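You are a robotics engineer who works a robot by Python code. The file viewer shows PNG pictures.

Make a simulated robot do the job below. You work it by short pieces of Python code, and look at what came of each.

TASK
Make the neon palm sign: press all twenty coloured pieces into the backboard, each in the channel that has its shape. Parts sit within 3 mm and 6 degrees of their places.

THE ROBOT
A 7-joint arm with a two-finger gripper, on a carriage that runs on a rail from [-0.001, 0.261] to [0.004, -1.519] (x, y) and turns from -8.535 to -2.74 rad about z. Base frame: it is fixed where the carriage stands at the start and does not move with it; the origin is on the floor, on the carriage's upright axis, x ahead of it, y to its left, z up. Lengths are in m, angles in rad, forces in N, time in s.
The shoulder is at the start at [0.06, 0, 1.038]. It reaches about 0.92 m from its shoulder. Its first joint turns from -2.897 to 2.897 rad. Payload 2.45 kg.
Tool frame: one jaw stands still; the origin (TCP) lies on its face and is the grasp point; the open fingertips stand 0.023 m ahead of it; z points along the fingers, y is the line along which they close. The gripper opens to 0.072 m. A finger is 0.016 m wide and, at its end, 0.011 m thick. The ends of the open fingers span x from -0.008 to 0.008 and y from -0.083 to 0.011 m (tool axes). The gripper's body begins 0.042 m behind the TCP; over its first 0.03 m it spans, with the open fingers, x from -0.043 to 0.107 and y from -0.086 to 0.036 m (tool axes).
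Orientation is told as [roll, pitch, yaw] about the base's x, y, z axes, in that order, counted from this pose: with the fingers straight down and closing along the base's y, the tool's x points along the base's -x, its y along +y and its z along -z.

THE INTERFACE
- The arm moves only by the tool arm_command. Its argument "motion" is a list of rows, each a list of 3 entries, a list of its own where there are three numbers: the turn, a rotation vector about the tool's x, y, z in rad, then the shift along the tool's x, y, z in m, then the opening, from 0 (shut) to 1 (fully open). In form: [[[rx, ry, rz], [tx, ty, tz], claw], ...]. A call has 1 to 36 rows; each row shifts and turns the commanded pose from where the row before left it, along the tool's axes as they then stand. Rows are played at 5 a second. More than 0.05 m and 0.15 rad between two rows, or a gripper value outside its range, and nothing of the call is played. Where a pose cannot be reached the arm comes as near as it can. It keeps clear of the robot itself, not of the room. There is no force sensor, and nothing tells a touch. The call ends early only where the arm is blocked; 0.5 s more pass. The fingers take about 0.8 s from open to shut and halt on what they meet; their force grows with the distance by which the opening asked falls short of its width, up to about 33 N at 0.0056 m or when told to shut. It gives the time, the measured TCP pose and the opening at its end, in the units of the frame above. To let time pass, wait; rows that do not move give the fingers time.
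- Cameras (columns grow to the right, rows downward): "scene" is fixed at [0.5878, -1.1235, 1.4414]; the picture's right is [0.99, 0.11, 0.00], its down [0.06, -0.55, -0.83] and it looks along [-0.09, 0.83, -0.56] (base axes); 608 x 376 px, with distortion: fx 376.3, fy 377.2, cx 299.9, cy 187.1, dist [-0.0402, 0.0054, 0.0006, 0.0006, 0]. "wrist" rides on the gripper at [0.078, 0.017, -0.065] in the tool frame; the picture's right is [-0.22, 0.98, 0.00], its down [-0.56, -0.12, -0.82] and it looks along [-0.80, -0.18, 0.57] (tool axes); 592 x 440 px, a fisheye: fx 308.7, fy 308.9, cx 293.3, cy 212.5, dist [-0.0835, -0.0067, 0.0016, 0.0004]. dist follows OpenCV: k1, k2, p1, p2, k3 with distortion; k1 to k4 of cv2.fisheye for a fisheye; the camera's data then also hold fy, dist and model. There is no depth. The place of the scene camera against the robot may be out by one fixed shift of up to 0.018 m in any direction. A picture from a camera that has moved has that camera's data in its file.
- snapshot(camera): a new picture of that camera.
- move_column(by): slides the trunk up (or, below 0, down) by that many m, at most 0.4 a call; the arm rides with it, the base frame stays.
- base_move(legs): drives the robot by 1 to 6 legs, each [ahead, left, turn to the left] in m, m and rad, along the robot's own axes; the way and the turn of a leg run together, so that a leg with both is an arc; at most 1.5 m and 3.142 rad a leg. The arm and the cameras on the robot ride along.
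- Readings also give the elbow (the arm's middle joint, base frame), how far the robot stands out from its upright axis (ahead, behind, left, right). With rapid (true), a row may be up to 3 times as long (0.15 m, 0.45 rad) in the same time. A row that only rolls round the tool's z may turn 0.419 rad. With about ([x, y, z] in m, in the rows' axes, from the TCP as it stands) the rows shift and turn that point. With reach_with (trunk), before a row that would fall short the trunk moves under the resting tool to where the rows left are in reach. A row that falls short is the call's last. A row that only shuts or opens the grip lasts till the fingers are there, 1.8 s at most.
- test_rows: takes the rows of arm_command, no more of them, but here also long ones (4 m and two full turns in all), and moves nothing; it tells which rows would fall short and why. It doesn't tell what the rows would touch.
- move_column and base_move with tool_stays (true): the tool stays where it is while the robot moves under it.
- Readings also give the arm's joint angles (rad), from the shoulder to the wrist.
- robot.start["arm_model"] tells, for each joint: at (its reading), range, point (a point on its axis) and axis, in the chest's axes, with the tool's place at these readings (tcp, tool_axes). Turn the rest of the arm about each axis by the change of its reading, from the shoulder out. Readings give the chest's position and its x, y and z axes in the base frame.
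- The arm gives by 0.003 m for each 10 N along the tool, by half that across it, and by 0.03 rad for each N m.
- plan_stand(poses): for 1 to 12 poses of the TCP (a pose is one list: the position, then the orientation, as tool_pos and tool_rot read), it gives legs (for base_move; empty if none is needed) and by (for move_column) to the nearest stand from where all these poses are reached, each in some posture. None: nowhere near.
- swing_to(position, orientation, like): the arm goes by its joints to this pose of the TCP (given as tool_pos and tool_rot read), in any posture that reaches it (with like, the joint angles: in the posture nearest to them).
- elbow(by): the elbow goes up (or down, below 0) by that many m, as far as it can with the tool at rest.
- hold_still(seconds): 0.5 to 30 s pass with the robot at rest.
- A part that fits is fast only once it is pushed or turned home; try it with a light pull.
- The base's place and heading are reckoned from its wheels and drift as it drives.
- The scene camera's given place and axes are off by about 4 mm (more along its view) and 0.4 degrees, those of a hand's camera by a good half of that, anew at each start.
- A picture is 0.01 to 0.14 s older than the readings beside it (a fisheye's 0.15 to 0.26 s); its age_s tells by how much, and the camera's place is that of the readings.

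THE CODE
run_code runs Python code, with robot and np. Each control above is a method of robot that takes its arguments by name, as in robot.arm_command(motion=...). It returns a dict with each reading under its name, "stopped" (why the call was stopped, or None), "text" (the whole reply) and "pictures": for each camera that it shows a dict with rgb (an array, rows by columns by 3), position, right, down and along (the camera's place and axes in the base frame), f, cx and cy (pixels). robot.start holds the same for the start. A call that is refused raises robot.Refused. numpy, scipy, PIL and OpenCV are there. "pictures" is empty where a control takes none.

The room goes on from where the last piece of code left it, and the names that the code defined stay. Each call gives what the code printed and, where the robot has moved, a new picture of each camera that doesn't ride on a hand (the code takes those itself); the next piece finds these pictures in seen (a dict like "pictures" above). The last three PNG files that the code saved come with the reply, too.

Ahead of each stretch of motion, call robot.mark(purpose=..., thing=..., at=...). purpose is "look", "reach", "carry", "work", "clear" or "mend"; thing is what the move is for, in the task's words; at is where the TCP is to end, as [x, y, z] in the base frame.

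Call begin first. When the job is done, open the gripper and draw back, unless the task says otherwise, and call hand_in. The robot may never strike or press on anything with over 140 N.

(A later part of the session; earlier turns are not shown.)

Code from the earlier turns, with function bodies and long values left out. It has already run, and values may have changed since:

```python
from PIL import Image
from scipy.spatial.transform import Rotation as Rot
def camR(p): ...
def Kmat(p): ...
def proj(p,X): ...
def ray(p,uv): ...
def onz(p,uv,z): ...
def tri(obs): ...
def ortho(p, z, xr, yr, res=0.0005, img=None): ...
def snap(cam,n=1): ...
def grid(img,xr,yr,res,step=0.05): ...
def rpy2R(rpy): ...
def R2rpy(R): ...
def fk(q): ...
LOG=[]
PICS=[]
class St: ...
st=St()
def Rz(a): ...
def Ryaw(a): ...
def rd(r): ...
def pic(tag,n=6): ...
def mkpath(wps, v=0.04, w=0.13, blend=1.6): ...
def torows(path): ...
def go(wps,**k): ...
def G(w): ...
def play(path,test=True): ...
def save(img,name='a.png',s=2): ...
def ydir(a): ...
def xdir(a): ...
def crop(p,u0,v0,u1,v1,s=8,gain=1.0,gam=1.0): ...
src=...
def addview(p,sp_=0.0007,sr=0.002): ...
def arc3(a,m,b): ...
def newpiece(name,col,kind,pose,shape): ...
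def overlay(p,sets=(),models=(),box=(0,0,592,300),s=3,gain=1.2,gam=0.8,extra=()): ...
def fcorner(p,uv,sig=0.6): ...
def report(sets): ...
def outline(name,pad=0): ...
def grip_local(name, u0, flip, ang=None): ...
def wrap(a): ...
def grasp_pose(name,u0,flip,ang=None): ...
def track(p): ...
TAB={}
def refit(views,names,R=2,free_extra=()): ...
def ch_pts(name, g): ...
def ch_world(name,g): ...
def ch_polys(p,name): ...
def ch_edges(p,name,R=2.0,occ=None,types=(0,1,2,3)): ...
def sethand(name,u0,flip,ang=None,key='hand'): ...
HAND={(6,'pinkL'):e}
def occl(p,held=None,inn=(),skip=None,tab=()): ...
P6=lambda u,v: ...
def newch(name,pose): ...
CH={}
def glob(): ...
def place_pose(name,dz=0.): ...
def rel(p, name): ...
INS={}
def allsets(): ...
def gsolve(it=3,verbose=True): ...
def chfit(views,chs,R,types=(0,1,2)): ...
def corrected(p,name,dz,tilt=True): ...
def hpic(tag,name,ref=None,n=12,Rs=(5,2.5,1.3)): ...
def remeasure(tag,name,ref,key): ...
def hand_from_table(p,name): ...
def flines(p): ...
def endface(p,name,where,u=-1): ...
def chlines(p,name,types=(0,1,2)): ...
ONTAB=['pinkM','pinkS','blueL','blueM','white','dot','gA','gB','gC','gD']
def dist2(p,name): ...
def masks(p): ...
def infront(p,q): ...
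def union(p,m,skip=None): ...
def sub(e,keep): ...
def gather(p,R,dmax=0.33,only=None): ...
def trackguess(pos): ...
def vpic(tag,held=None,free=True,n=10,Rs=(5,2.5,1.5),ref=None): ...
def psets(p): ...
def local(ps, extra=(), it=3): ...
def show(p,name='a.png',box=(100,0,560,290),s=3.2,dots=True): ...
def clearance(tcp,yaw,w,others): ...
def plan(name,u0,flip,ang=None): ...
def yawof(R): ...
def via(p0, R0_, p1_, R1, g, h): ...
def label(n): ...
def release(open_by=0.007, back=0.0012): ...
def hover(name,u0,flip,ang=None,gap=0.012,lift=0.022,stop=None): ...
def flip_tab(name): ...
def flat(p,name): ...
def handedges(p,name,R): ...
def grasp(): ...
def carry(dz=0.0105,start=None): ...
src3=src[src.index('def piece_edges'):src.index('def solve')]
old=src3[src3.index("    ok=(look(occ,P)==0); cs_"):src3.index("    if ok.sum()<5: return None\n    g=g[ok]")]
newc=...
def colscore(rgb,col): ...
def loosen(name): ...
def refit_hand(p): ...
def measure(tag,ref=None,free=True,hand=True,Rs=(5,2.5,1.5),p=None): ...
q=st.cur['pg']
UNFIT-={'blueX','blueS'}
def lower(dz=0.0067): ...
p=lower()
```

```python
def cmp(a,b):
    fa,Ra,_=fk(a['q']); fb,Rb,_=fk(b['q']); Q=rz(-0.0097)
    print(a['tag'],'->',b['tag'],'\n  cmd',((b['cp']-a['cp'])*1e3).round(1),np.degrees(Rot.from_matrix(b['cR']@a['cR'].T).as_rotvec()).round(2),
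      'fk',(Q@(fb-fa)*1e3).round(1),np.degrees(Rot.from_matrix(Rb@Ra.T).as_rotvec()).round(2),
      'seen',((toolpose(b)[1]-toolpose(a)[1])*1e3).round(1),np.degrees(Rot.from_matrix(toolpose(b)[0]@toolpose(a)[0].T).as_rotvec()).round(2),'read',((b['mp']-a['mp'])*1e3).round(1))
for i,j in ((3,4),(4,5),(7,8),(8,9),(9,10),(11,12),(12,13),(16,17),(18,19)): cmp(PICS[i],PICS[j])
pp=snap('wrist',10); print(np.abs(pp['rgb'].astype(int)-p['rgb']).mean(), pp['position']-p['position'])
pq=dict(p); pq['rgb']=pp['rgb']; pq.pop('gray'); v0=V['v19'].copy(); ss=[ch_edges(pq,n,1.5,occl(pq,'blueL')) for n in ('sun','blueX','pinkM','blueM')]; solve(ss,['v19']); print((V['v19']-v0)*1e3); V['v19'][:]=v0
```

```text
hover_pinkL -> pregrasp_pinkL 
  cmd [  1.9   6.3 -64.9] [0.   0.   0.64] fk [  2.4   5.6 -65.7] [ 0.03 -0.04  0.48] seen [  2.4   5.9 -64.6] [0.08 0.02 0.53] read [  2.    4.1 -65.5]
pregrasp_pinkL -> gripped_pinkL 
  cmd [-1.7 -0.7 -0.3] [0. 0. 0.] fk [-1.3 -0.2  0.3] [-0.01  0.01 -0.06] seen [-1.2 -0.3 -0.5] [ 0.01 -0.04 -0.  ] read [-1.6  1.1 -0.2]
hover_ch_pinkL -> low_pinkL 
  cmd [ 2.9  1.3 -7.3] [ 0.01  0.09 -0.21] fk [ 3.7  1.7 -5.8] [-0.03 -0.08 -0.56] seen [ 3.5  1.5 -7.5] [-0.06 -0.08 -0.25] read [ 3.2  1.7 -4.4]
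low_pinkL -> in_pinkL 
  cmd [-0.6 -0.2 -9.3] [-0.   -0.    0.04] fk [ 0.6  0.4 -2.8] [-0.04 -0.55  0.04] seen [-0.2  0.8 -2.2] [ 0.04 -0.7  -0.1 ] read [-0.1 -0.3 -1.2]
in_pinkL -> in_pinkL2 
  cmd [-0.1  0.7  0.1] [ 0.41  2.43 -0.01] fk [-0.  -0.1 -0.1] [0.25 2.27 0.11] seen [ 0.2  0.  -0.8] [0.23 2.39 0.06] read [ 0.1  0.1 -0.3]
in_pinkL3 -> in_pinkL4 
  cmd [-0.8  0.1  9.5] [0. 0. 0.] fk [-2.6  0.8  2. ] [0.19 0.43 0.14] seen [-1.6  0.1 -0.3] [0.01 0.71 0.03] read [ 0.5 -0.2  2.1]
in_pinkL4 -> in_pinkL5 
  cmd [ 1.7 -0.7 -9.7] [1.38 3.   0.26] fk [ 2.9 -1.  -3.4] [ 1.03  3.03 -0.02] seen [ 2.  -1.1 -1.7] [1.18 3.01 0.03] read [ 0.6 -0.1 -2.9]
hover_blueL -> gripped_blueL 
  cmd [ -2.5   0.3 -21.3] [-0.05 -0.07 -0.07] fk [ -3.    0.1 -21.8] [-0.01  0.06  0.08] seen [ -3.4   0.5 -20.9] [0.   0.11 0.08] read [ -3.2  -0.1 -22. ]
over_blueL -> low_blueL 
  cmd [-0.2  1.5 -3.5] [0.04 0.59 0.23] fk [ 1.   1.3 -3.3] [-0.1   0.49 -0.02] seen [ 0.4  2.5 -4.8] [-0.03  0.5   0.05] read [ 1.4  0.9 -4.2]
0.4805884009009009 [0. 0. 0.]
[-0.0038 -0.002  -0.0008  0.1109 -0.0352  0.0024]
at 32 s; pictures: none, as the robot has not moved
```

```python
print(p['age_s'],[round(x['age_s'],2) for x in PICS])
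r=robot.hold_still(seconds=0.5); rd(r)
p20=measure('low2',ref=p,Rs=(3,1.5)); cmp(p,p20)
```

```text
0.186 [0.18, 0.2, 0.18, 0.2, 0.2, 0.2, 0.18, 0.17, 0.18, 0.17, 0.17, 0.17, 0.17, 0.17, 0.17, 0.18, 0.2, 0.18, 0.19, 0.19]
t 32.7 meas [ 0.5086 -0.264   0.8878] rpy [ -0.8   -0.11 -91.85] w 0.0131 | meas-cmd mm [-1.4 -2.  -1.3] deg [-0.16 -0.07 -0.03] | q [-0.466, 0.688, -0.072, 1.906, -0.075, 0.653, 1.756] chest z 1.0377 stopped None
in-hand change [ 0.  -0.1 -0.   1.6  0.9 -1.7]
(20, 'blueL', 9, -0.02, 0.13) (20, 'blueL', 87, -0.07, 0.48) 
piece in channel mm [-0.89  0.79  5.22] deg [ 0.43 -0.   -0.26] track [-0.1 -0.8 -1.9] hand [  0.6 -11.4 -31.4  21.6   1.4  32.8] n 1222
low_blueL -> low2_blueL 
  cmd [0. 0. 0.] [0. 0. 0.] fk [0.8 0.4 0.4] [ 0.05 -0.1   0.01] seen [ 0.2 -0.1 -0.1] [ 0.01 -0.02 -0.01] read [ 0.2 -0.2  0. ]
at 33 s; pictures: scene
```

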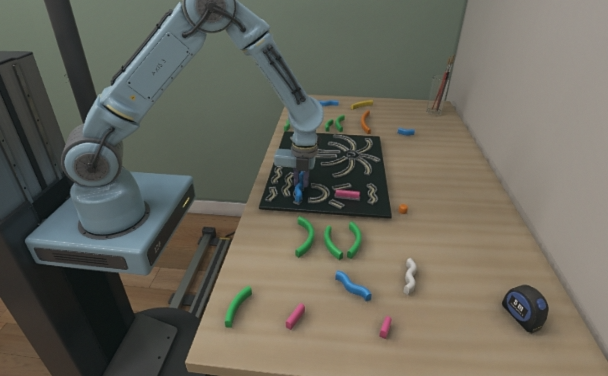

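```python
def enter(dz=0.002,gain=0.85,up=0.0004):
    name=st.cur['name']; p=st.cur['pl']; t,R=corrected(p,name,dz,tilt=False); robot.mark(purpose='work',thing=label(name),at=place_pose(name,0.001)[0].round(4).tolist())
    t[:2]=st.p[:2]+gain*(t[:2]-st.p[:2]); a=np.r_[t[:2],st.p[2]+up]
    play([(a,R,0.),(np.r_[t[:2],(a[2]+t[2])/2],R,0.),(t,R,0.)])
    return measure('enter',ref=p,free=False,hand=False,Rs=(3,1.5))
p=enter(); show(p)
```

```text
t 33.7 meas [ 0.5072 -0.265   0.8848] rpy [ -0.92  -0.06 -91.85] w 0.0131 | meas-cmd mm [-2.4 -2.3 -1. ] deg [-0.1   0.04 -0.29] | q [-0.464, 0.693, -0.072, 1.909, -0.072, 0.648, 1.758] chest z 1.0377 stopped None
(21, 'blueL', 14, -0.04, 0.14) 
piece in channel mm [-0.09 -0.08  2.47] deg [ 0.37 -0.08 -0.36] track [-0.4 -0.9 -1.4] hand [  0.6 -11.4 -31.4  21.6   1.4  32.8] n 1144
at 34 s; pictures: scene, a.png
```

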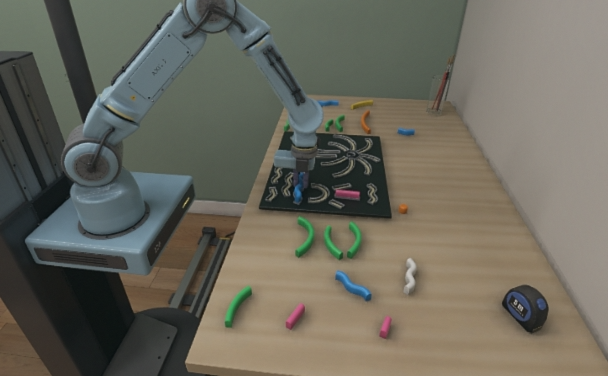

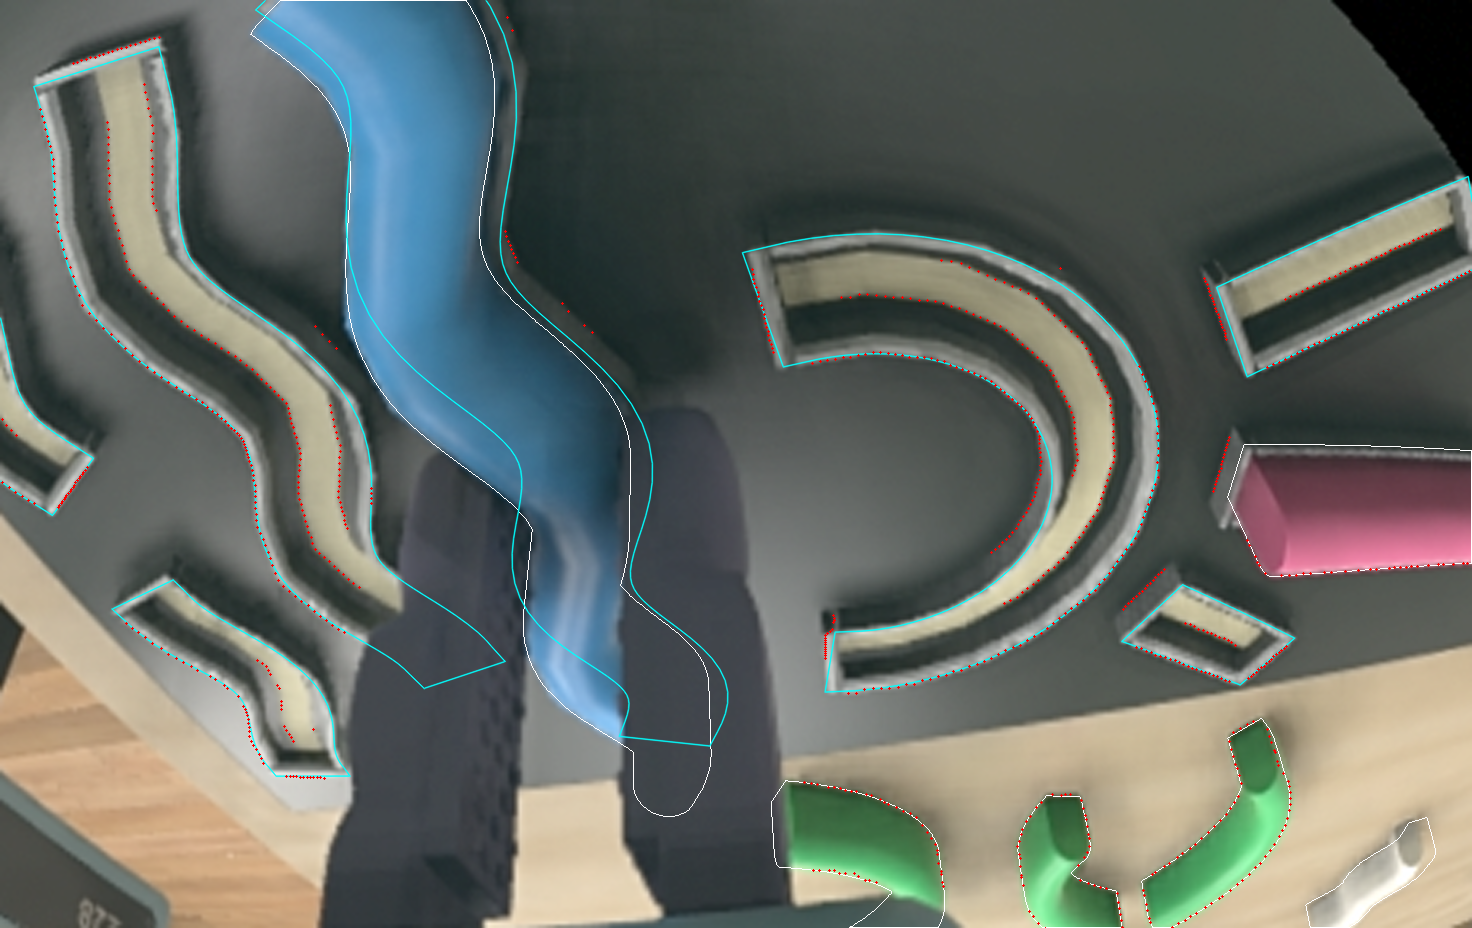

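```python
def press(depth=0.0105,pull=0.0035,frm=None):
    name=st.cur['name']; p=st.cur['pl']; pf=frm or next(x for x in PICS[::-1] if x.get('free') and x.get('held')==name)
    zseat=corrected(pf,name,0.001,tilt=False)[0][2]; at=lambda z:(np.r_[st.p[:2],z],st.R,0.)
    path=[at(z) for z in np.linspace(st.p[2],zseat-depth,4)[1:]]+[at(zseat-depth),at(zseat-0.002),at(zseat+pull)]
    play(path); st.zero=np.r_[st.p[:2],zseat+0.0005]
    return seated(p)
def seated(ref):
    name=st.cur['name']; p=measure('pull',ref=ref,free=False,hand=False,Rs=(3,1.5)); a,b=rel(p,name)
    setp('in_'+name,np.r_[a/1e3,np.radians(b)],[0.0006,0.0006,0.0006,0.01,0.006,0.01 if KIND[name]!='dot' else 1e-9])
    # has it slipped in the fingers? (upper edges only)
    e=sub(piece_edges(p,name,'hand',2.5),lambda e:(np.abs(e['g'][:,1])<1.35)&(np.abs(e['g'][:,2])==1))
    if e: print('upper edges vs rigid hold: n',len(e['M']),'mean',e['res']().mean().round(2),'rms',np.sqrt(np.mean(e['res']()**2)).round(2))
    return p
p=press(); show(p)
```

```text
t 35.4 meas [ 0.5079 -0.2626  0.8878] rpy [ -1.03  -0.23 -91.44] w 0.0131 | meas-cmd mm [-1.7  0.1 -0.5] deg [-0.27  0.16  0.11] | q [-0.469, 0.691, -0.075, 1.902, -0.075, 0.66, 1.749] chest z 1.0376 stopped None
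(22, 'blueL', 14, -0.05, 0.23) 
piece in channel mm [-0.19  0.33  3.84] deg [ 0.21 -0.12 -0.1 ] track [ 0.  -0.7 -2.6] hand [  0.6 -11.4 -31.4  21.6   1.4  32.8] n 1126
upper edges vs rigid hold: n 53 mean 0.05 rms 0.68
at 35 s; pictures: scene, a.png
```

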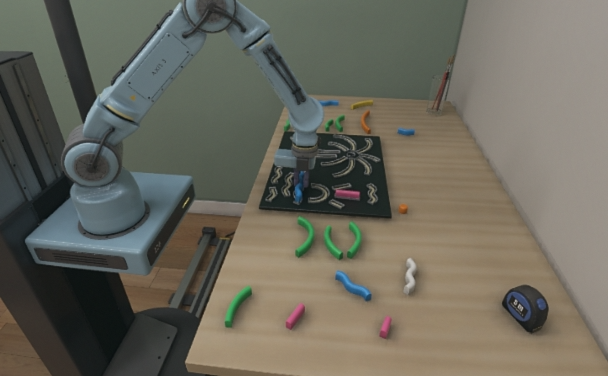

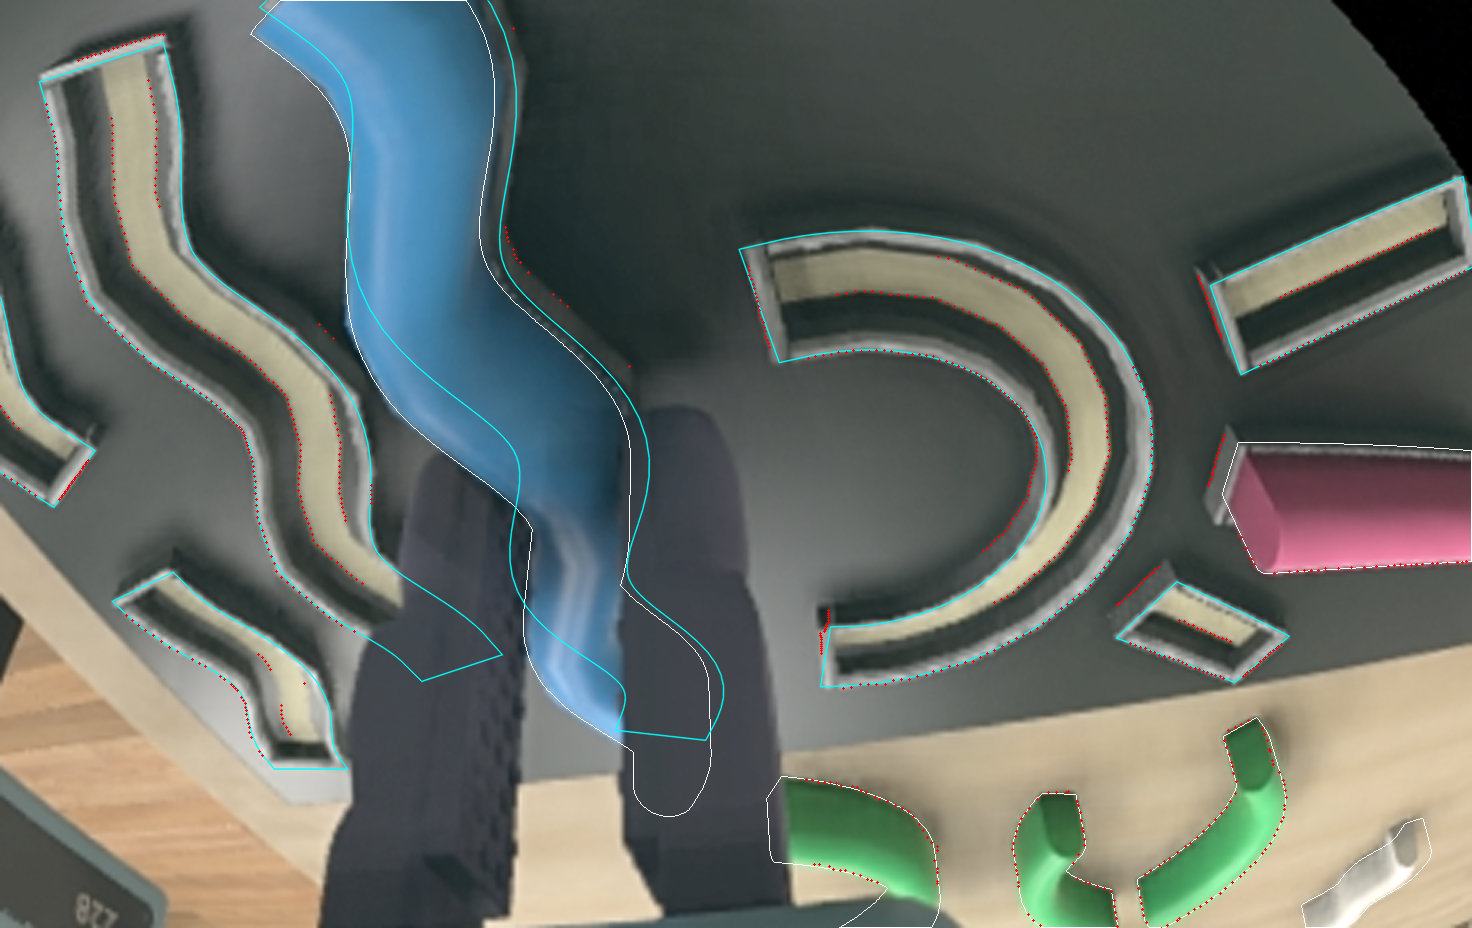

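```python
robot.mark(purpose='work',thing=label('blueL'),at=place_pose('blueL',0.001)[0].round(4).tolist())
zs=st.zero[2]-0.0005; at=lambda z:(np.r_[st.p[:2],z],st.R,0.)
play([at(zs-0.002),at(zs-0.007),at(zs-0.011)])
p=measure('press',ref=p,free=False,hand=False,Rs=(3,1.5)); show(p,box=(150,0,400,260),s=5)
```

```text
t 36.3 meas [ 0.5072 -0.2643  0.8826] rpy [ -1.03  -0.23 -91.56] w 0.0131 | meas-cmd mm [-2.4 -1.6  8.8] deg [-0.27  0.16 -0.  ] | q [-0.469, 0.702, -0.075, 1.904, -0.068, 0.644, 1.751] chest z 1.0367 stopped None
(23, 'blueL', 7, -0.1, 0.15) 
piece in channel mm [-0.36 -0.11  0.12] deg [ 0.38 -0.13 -0.04] track [-0.5 -0.5  8.3] hand [  0.6 -11.4 -31.4  21.6   1.4  32.8] n 1118
at 36 s; pictures: scene, a.png
```

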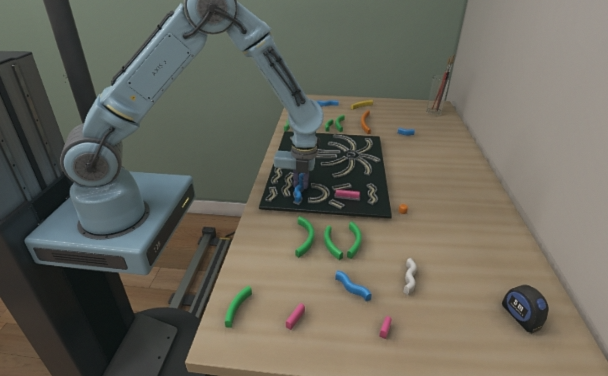

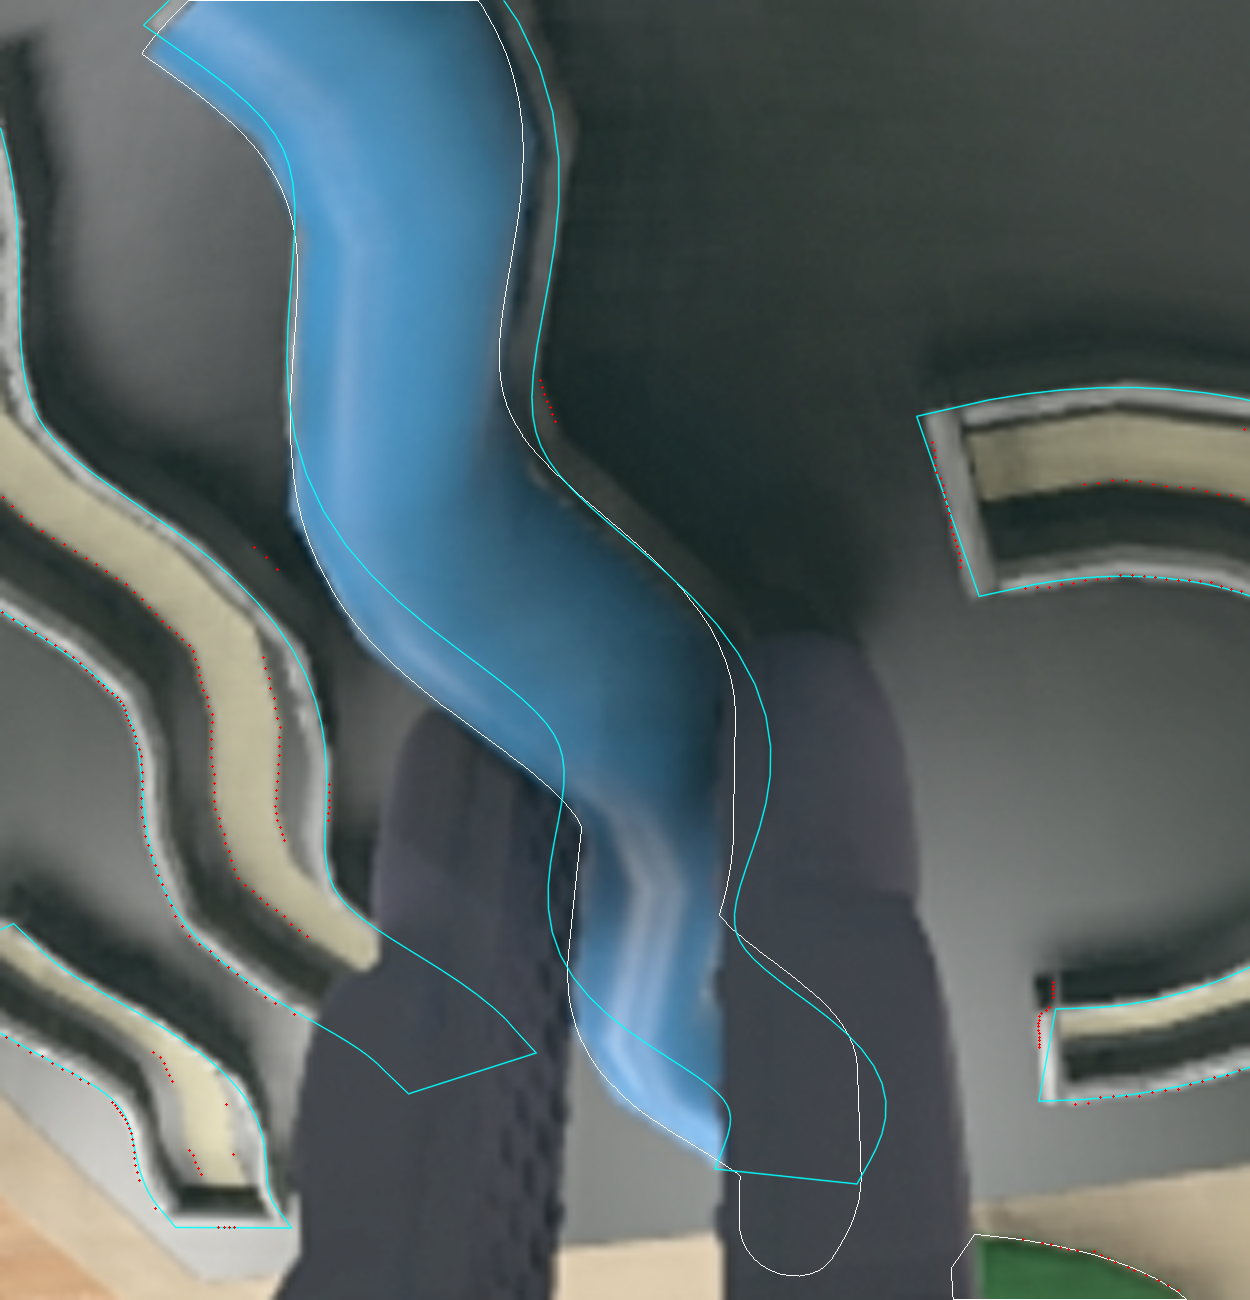

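```python
play([at(zs-0.003),at(zs+0.0025)])
p=measure('pull2',ref=p,free=False,hand=False,Rs=(3,1.5))
```

```text
t 37.1 meas [ 0.5083 -0.2642  0.8866] rpy [ -1.09  -0.23 -91.56] w 0.0131 | meas-cmd mm [-1.3 -1.5 -0.7] deg [-0.27  0.21 -0.  ] | q [-0.468, 0.693, -0.077, 1.908, -0.068, 0.653, 1.745] chest z 1.0377 stopped None
(24, 'blueL', 16, -0.06, 0.14) 
piece in channel mm [-0.17 -0.04  1.39] deg [ 0.22 -0.08 -0.05] track [-0.3 -0.7 -4. ] hand [  0.6 -11.4 -31.4  21.6   1.4  32.8] n 1120
at 37 s; pictures: scene
```

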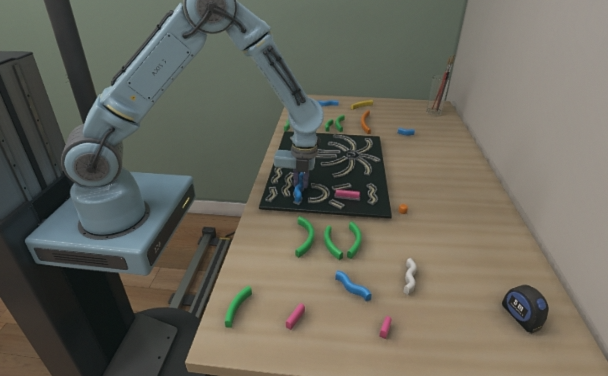

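```python
a,b,c=PICS[20],PICS[23],PICS[24]
dif=np.clip(128+3*(b['rgb'].astype(int)-a['rgb'].astype(int)),0,255).astype(np.uint8)
Image.fromarray(np.hstack([crop(x,165,0,335,260,4,g_,0.8) for x,g_ in ((a,1.5),(b,1.5),(dif,1))])).save('a.png')
for L in LOG[-16:]:
    f,_,_=fk(L['q']); print(L['t'],'cmd z',round(L['cp'][2],4),'read',L['mp'][2],'fk+chest',round(f[2]+L['chest'][2],4),'chest',L['chest'][2])
```

```text
17.5 cmd z 0.8788 read 0.8867 fk+chest 0.8857 chest 1.0382
18.9 cmd z 0.8768 read 0.8851 fk+chest 0.8853 chest 1.0383
19.9 cmd z 0.8863 read 0.8872 fk+chest 0.8858 chest 1.0368
20.9 cmd z 0.8766 read 0.8843 fk+chest 0.8841 chest 1.0385
21.3 cmd z 0.8726 read 0.8843 fk+chest 0.8835 chest 1.0383
21.9 cmd z 0.8871 read 0.8842 fk+chest 0.8836 chest 1.0368
23.4 cmd z 0.8981 read 0.8989 fk+chest 0.8971 chest 1.0367
27.3 cmd z 0.8914 read 0.8908 fk+chest 0.8919 chest 1.0378
28.9 cmd z 0.87 read 0.8688 fk+chest 0.8701 chest 1.0378
31.4 cmd z 0.8926 read 0.892 fk+chest 0.8921 chest 1.0377
32.2 cmd z 0.8891 read 0.8878 fk+chest 0.8888 chest 1.0377
32.7 cmd z 0.8891 read 0.8878 fk+chest 0.8892 chest 1.0377
33.7 cmd z 0.8858 read 0.8848 fk+chest 0.8861 chest 1.0377
35.4 cmd z 0.8883 read 0.8878 fk+chest 0.8885 chest 1.0376
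36.3 cmd z 0.8738 read 0.8826 fk+chest 0.8818 chest 1.0367
37.1 cmd z 0.8873 read 0.8866 fk+chest 0.8864 chest 1.0377
at 37 s; pictures: none, as the robot has not moved
```

View /workdir/runs/start0/a.png

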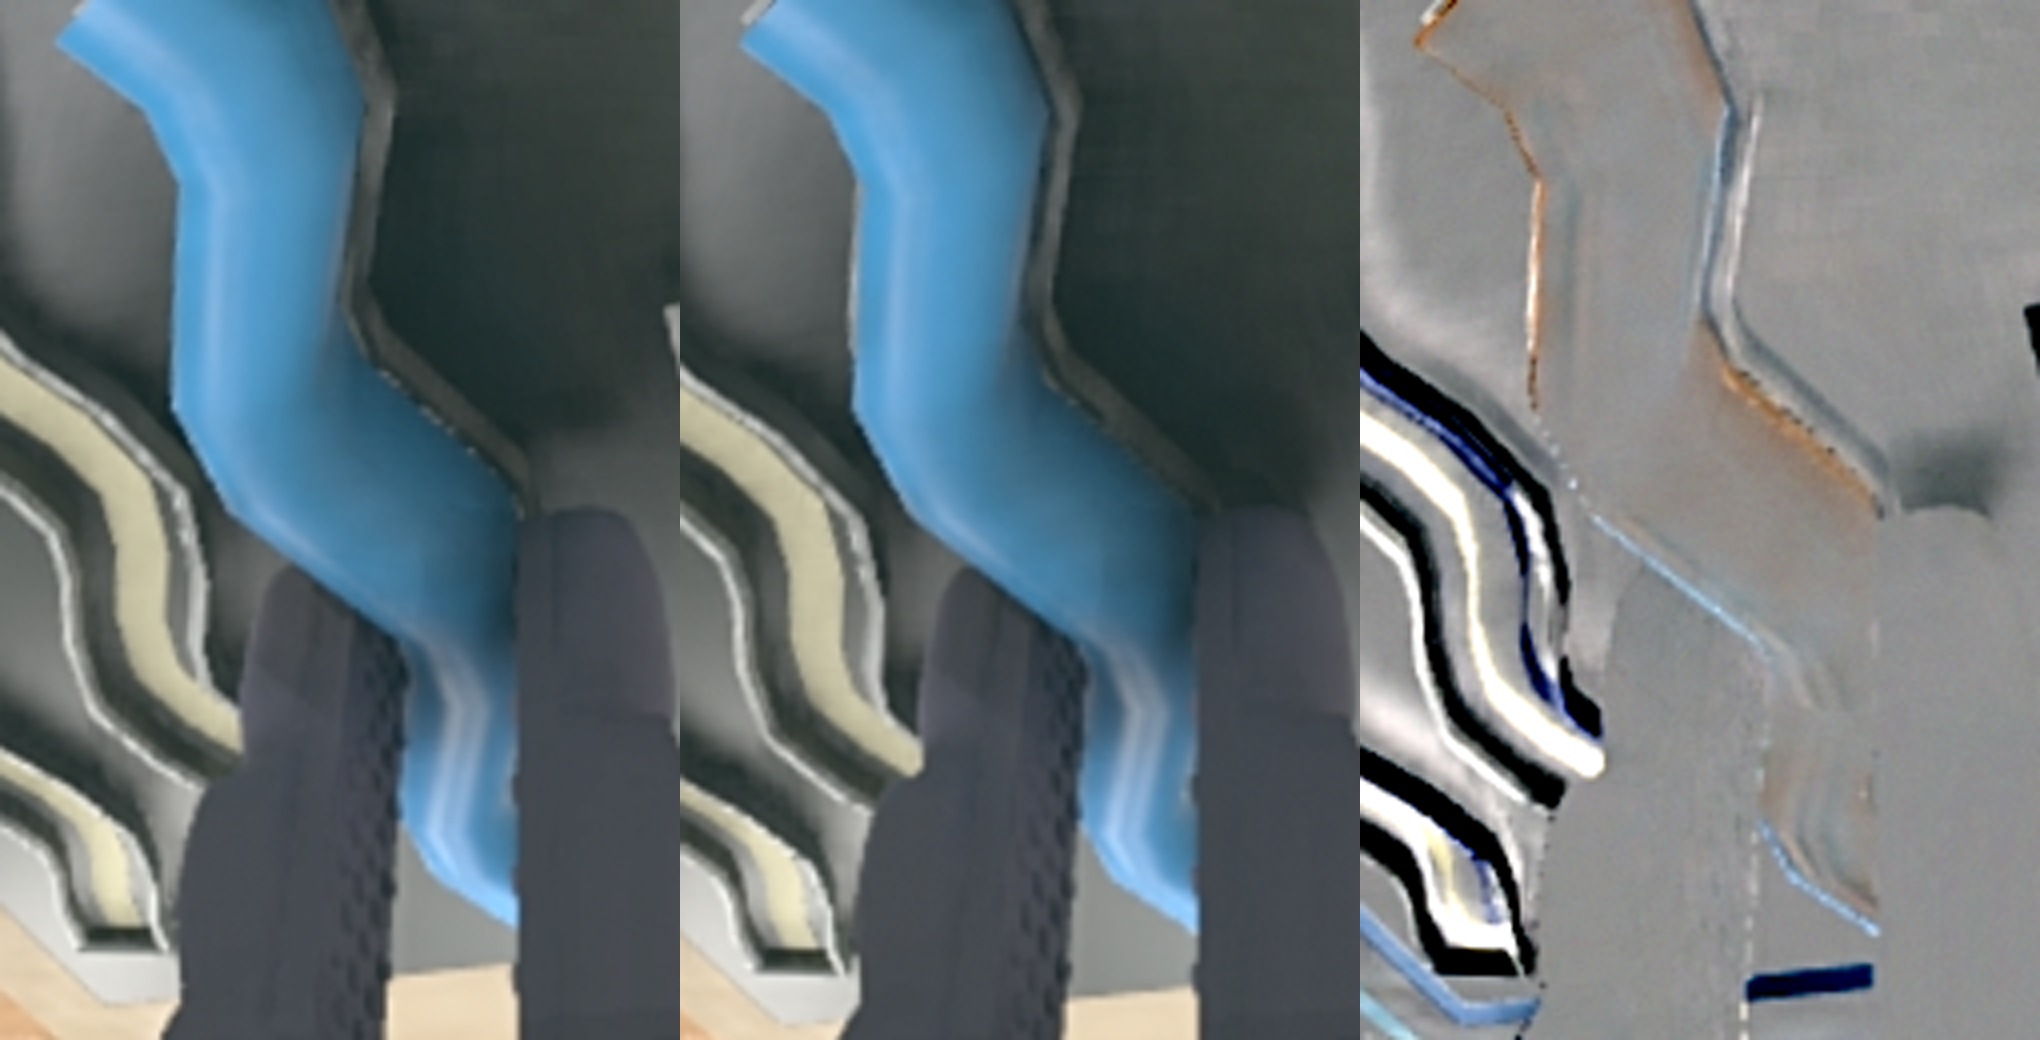

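```python
play([at(zs-0.004),at(zs-0.011),at(zs-0.0165),at(zs-0.0165)])
p=measure('press2',ref=p,free=False,hand=False,Rs=(3,1.5)); pa=p
play([at(zs-0.006),at(zs+0.0025),at(zs+0.0025)])
p=measure('pull3',ref=p,free=False,hand=False,Rs=(3,1.5))
a,b=PICS[20],pa
dif=np.clip(128+3*(b['rgb'].astype(int)-a['rgb'].astype(int)),0,255).astype(np.uint8)
Image.fromarray(np.hstack([crop(x,165,0,335,260,3.5,g_,0.8) for x,g_ in ((b,1.5),(p,1.5),(dif,1))])).save('a.png')
```

```text
t 38.1 meas [ 0.5063 -0.2632  0.8818] rpy [ -0.92  -0.11 -91.56] w 0.0131 | meas-cmd mm [-3.3 -0.5 13.5] deg [-0.16  0.04 -0.  ] | q [-0.469, 0.705, -0.079, 1.902, -0.061, 0.642, 1.745] chest z 1.0376 stopped None
(25, 'blueL', 5, -0.15, 0.18) 
piece in channel mm [-0.25  0.09 -0.25] deg [ 0.35 -0.14 -0.06] track [-0.3 -0.6 13.4] hand [  0.6 -11.4 -31.4  21.6   1.4  32.8] n 1109
t 38.9 meas [ 0.5082 -0.2619  0.8868] rpy [ -1.03  -0.23 -91.44] w 0.0131 | meas-cmd mm [-1.4  0.8 -0.5] deg [-0.27  0.16  0.11] | q [-0.475, 0.691, -0.082, 1.904, -0.065, 0.654, 1.742] chest z 1.0362 stopped None
(26, 'blueL', 17, -0.08, 0.13) 
piece in channel mm [-0.59 -0.1   1.6 ] deg [ 0.18 -0.09 -0.08] track [-0.4 -0.3 -3.8] hand [  0.6 -11.4 -31.4  21.6   1.4  32.8] n 989
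at 39 s; pictures: scene, a.png
```

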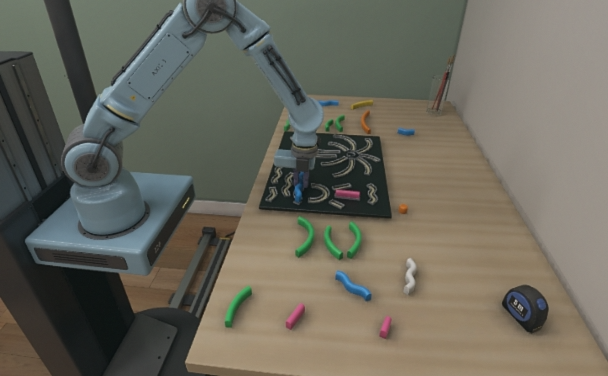

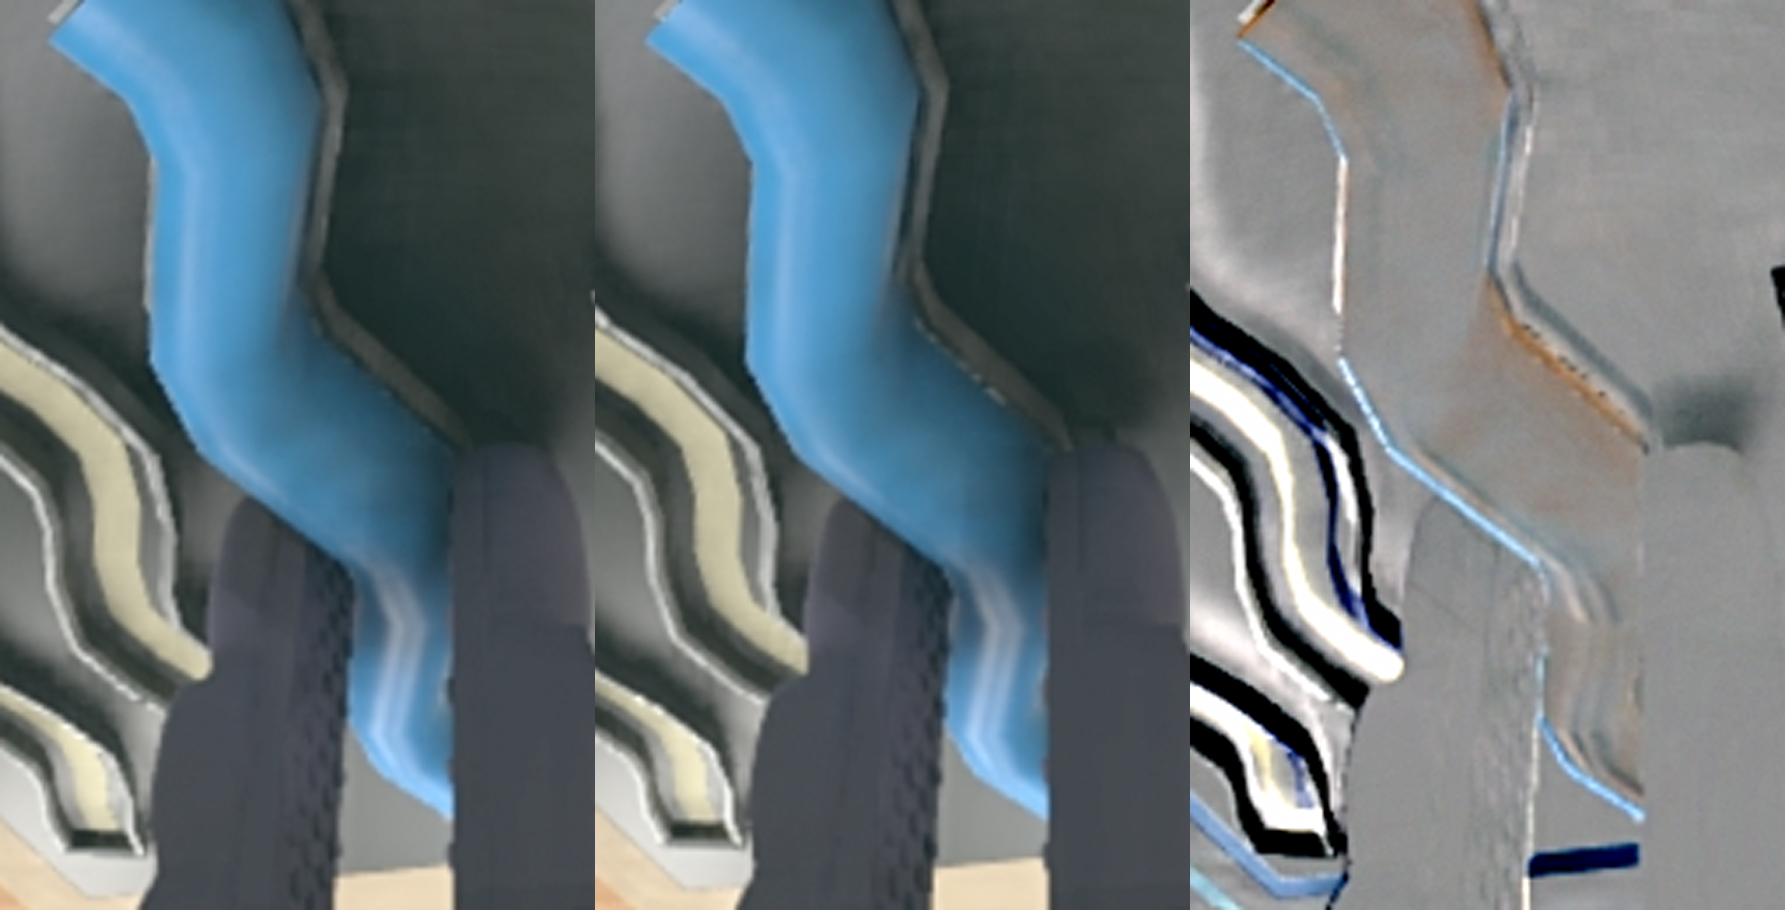

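```python
def step(z,tag,hold=2,pre=()):
    play([at(zs+x) for x in pre]+[at(zs+z)]*(1+hold))
    return measure(tag,ref=st.cur['pl'],free=False,hand=False,Rs=(3,1.5))
rec=[]
for z,pre in ((-0.009,(-0.003,)),(-0.0012,()),(-0.0005,()),(0.0002,())):
    p=step(z,'stair',pre=pre); rec.append((z*1e3,round(rel(p,'blueL')[0][2],2),round(track(p)[0][2]*1e3,2)))
print(rec)
```

```text
t 39.8 meas [ 0.507  -0.2639  0.8823] rpy [ -1.03  -0.11 -91.56] w 0.0131 | meas-cmd mm [-2.6 -1.2  6.5] deg [-0.16  0.15 -0.  ] | q [-0.473, 0.703, -0.08, 1.904, -0.058, 0.644, 1.74] chest z 1.0371 stopped None
(27, 'blueL', 10, -0.02, 0.17) 
piece in channel mm [-0.45 -0.03 -0.51] deg [ 0.33 -0.02 -0.03] track [-0.4 -0.5  5.6] hand [  0.6 -11.4 -31.4  21.6   1.4  32.8] n 1134
t 40.5 meas [ 0.5077 -0.2628  0.8831] rpy [ -1.09  -0.29 -91.56] w 0.0131 | meas-cmd mm [-1.9 -0.1 -0.5] deg [-0.33  0.22 -0.  ] | q [-0.476, 0.698, -0.084, 1.906, -0.059, 0.649, 1.742] chest z 1.0367 stopped None
(28, 'blueL', 10, -0.01, 0.16) 
piece in channel mm [-0.63 -0.19 -0.04] deg [ 0.13 -0.13 -0.03] track [-0.4 -0.2 -1.8] hand [  0.6 -11.4 -31.4  21.6   1.4  32.8] n 1111
t 41.2 meas [ 0.5078 -0.2629  0.8835] rpy [ -1.2   -0.23 -91.44] w 0.0131 | meas-cmd mm [-1.8 -0.2 -0.8] deg [-0.27  0.33  0.11] | q [-0.473, 0.7, -0.082, 1.904, -0.059, 0.653, 1.738] chest z 1.0368 stopped None
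(29, 'blueL', 18, -0.04, 0.15) 
piece in channel mm [-0.59 -0.15  0.67] deg [ 0.06 -0.13 -0.02] track [-0.4 -0.3 -1.8] hand [  0.6 -11.4 -31.4  21.6   1.4  32.8] n 1118
t 41.9 meas [ 0.507  -0.2629  0.8841] rpy [ -0.97  -0.11 -91.5 ] w 0.0131 | meas-cmd mm [-2.6 -0.2 -0.9] deg [-0.16  0.1   0.05] | q [-0.473, 0.696, -0.082, 1.908, -0.058, 0.649, 1.738] chest z 1.0369 stopped None
(30, 'blueL', 17, -0.01, 0.15) 
piece in channel mm [-0.41 -0.09  1.25] deg [ 0.22 -0.07 -0.02] track [-0.4 -0.5 -1.8] hand [  0.6 -11.4 -31.4  21.6   1.4  32.8] n 1139
[(-9.0, np.float64(-0.51), np.float64(5.62)), (-1.2, np.float64(-0.04), np.float64(-1.75)), (-0.5, np.float64(0.67), np.float64(-1.76)), (0.2, np.float64(1.25), np.float64(-1.84))]
at 42 s; pictures: scene
```

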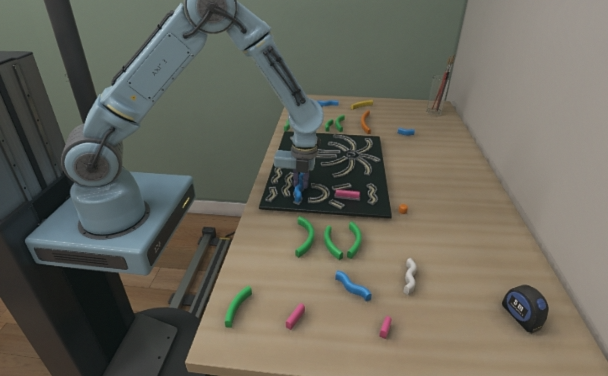

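```python
p=step(-0.0215,'press3',hold=3,pre=(-0.008,-0.016)); pa=p
p=step(0.0003,'pull4',pre=(-0.010,))
a,b=PICS[20],pa
dif=np.clip(128+3*(p['rgb'].astype(int)-a['rgb'].astype(int)),0,255).astype(np.uint8)
Image.fromarray(np.hstack([crop(x,165,0,335,260,3.5,g_,0.8) for x,g_ in ((b,1.5),(p,1.5),(dif,1))])).save('a.png')
```

```text
t 43.2 meas [ 0.5077 -0.2641  0.8823] rpy [ -0.57   0.06 -91.56] w 0.0131 | meas-cmd mm [-1.9 -1.4 19. ] deg [ 0.   -0.31 -0.  ] | q [-0.475, 0.705, -0.086, 1.904, -0.051, 0.639, 1.738] chest z 1.037 stopped None
(31, 'blueL', 13, -0.08, 0.21) 
piece in channel mm [-0.21  0.06 -0.53] deg [ 0.6   0.03 -0.01] track [-0.4 -0.7 18.2] hand [  0.6 -11.4 -31.4  21.6   1.4  32.8] n 1131
t 44.1 meas [ 0.5079 -0.2654  0.8845] rpy [ -1.2    0.   -91.56] w 0.0131 | meas-cmd mm [-1.7 -2.7 -0.6] deg [-0.04  0.32 -0.  ] | q [-0.471, 0.696, -0.084, 1.906, -0.051, 0.653, 1.726] chest z 1.0361 stopped None
(32, 'blueL', 15, -0.05, 0.14) 
piece in channel mm [ 0.08 -0.03  0.9 ] deg [ 0.04  0.13 -0.01] track [-0.2 -1.1 -2.3] hand [  0.6 -11.4 -31.4  21.6   1.4  32.8] n 1135
at 44 s; pictures: scene, a.png
```

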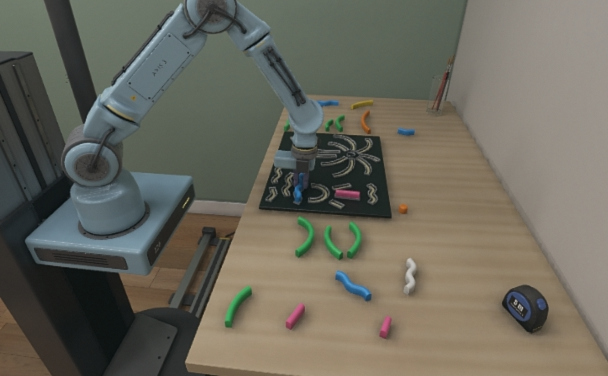

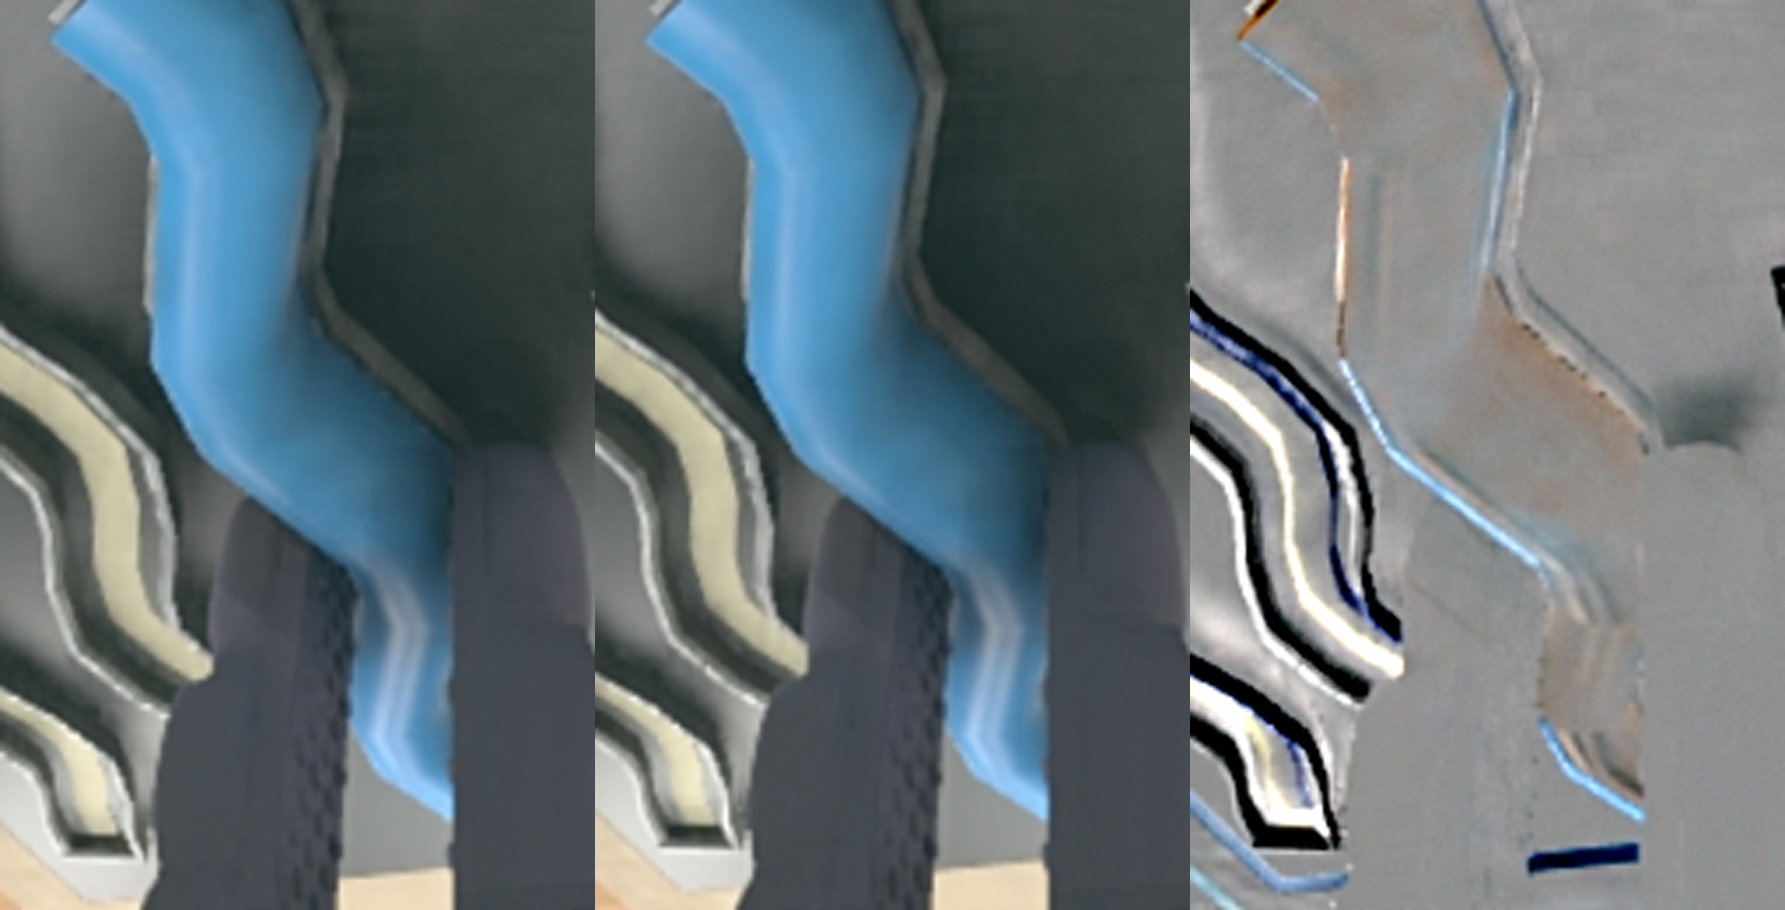

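```python
for p in PICS[1:27]:
    if p['idx'] not in (20,): PRI['v%d'%p['idx']]=(np.zeros(6),np.array([0.002]*3+[0.003]*3))
# drop the many repeats of the same view from the global fit
for D in (TAB,CH,INS,HAND):
    for k in [k for k in D if k[0] in (9,10,11,12,14,15,21,22,23,24,25,26,27,28,29,31,32)]: del D[k]
for i in (2,3,4,6,7,8,16,18,19): PICS[i]['free']=False
PICS[30]['free']=True
for i in (1,2,3,4,6,16):
    p=PICS[i]; p['tab']=tuple(n for n in ['pinkL','pinkM','pinkS','blueL','blueM','white','dot','gA','gB','gC','gD'] if not (n=='pinkL' and i>4)); p.setdefault('inn',())
    if i==6: V['hand_pinkL'][:]=np.array([-0.7,-6.3,-31.3,4,3,4])/1e3
    gather(p,1.5)
sd=gsolve(3)
for k in glob(): print(k,V[k],sd[k])
print([(p['idx'],(track(p)[0]*1e3).round(1)) for p in PICS if p['idx'] in (1,2,3,4,5,6,7,8,16,17,18,20,30)])
def go(wps,still=2,**k):
    path=mkpath(wps,**k); return play(path+[path[-1]]*still)
def trackguess(pos):
    L=[p for p in PICS if p['stand']==st.stand and p.get('free')]
    if not L: return np.zeros(3)
    w=np.array([1/(np.sum((p['cp']-pos)**2)+0.05**2)**1.5 for p in L]); w0=1/0.25**3
    return (w[:,None]*np.array([track(p)[0] for p in L])).sum(0)/(w.sum()+w0)
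setp('in_blueL',[0,0,0.0002,0,0,0],[0.0006,0.0006,0.0006,0.01,0.006,0.01])
st.zero=np.r_[st.p[:2],zs-0.0025]
release()
p=hover('pinkS',0,False); show(p)
```

```text
it 0 n 10795 mad 0.231
it 1 n 10795 mad 0.202
it 2 n 10795 mad 0.202
ztab [0.8383] [0.0006]
sec [0.0116 0.0138 0.0193] [0.0001 0.0002 0.0001]
he [ 0.0013 -0.0011 -0.0006 -0.0012 -0.0042 -0.0022] [0.0003 0.0003 0.0004 0.001  0.001  0.0025]
fing [0.0074 0.0231 0.0002] [0.0001 0.0002 0.0001]
bias [-0.0894] [0.0354]
intr [ 0.0005  0.3579  0.0094 -0.0006] [0.0008 0.2411 0.2339 0.0004]
zb [0.8518] [0.0006]
cs [0.003  0.0003 0.0085 0.0052 0.0065 0.0072 0.0025 0.001 ] [0.     0.0001 0.     0.0001 0.001  0.001  0.0001 0.001 ]
cbias [ 0.1822  0.2699 -0.0459  0.      0.    ] [0.0642 0.066  0.1036 0.3    0.3   ]
[(1, array([-0.2, -0.9, -0.9])), (2, array([-2.3, -0.9,  0.1])), (3, array([ 0.7, -1.4, -0.2])), (4, array([ 1.2, -1.9, -0. ])), (5, array([ 2.7, -1.2, -0.6])), (6, array([-3.1, -0. , -0.1])), (7, array([-3. , -1.5,  1. ])), (8, array([-2.5, -1.3,  0.8])), (16, array([ 1.5, -1.7, -0.7])), (17, array([ 0.7, -1.7, -0.7])), (18, array([-1.9, -2.4,  0.2])), (20, array([-1.1, -1.6, -1.3])), (30, array([-1.4, -1.3, -1.2]))]
t 45.6 meas [ 0.5111 -0.2633  0.8947] rpy [ -0.74   0.06 -91.44] w 0.0198 | meas-cmd mm [ 0.3 -0.6 -1.6] deg [ 0.01 -0.14  0.11] | q [-0.457, 0.681, -0.065, 1.899, -0.086, 0.668, 1.749] chest z 1.0381 stopped None
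t 49.3 meas [ 0.7093 -0.689   0.8916] rpy [  -0.23    0.11 -109.84] w 0.0235 | meas-cmd mm [-0.7 -1.8 -0. ] deg [0.19 0.18 0.02] | q [0.279, 1.122, -0.15, 0.904, -0.222, 1.33, 1.124] chest z 1.0378 stopped None
(33, 'pinkM', 56, -0.02, 0.18) (33, 'pinkS', 77, -0.07, 0.28) (33, 'blueM', 102, -0.02, 0.31) (33, 'gD', 66, -0.38, 0.49) 
tool - grasp [-0.3971  4.3969 22.3098] yaw -0.53 track [ 2.3915 -0.968   0.0265]
at 49 s; pictures: scene, a.png
```

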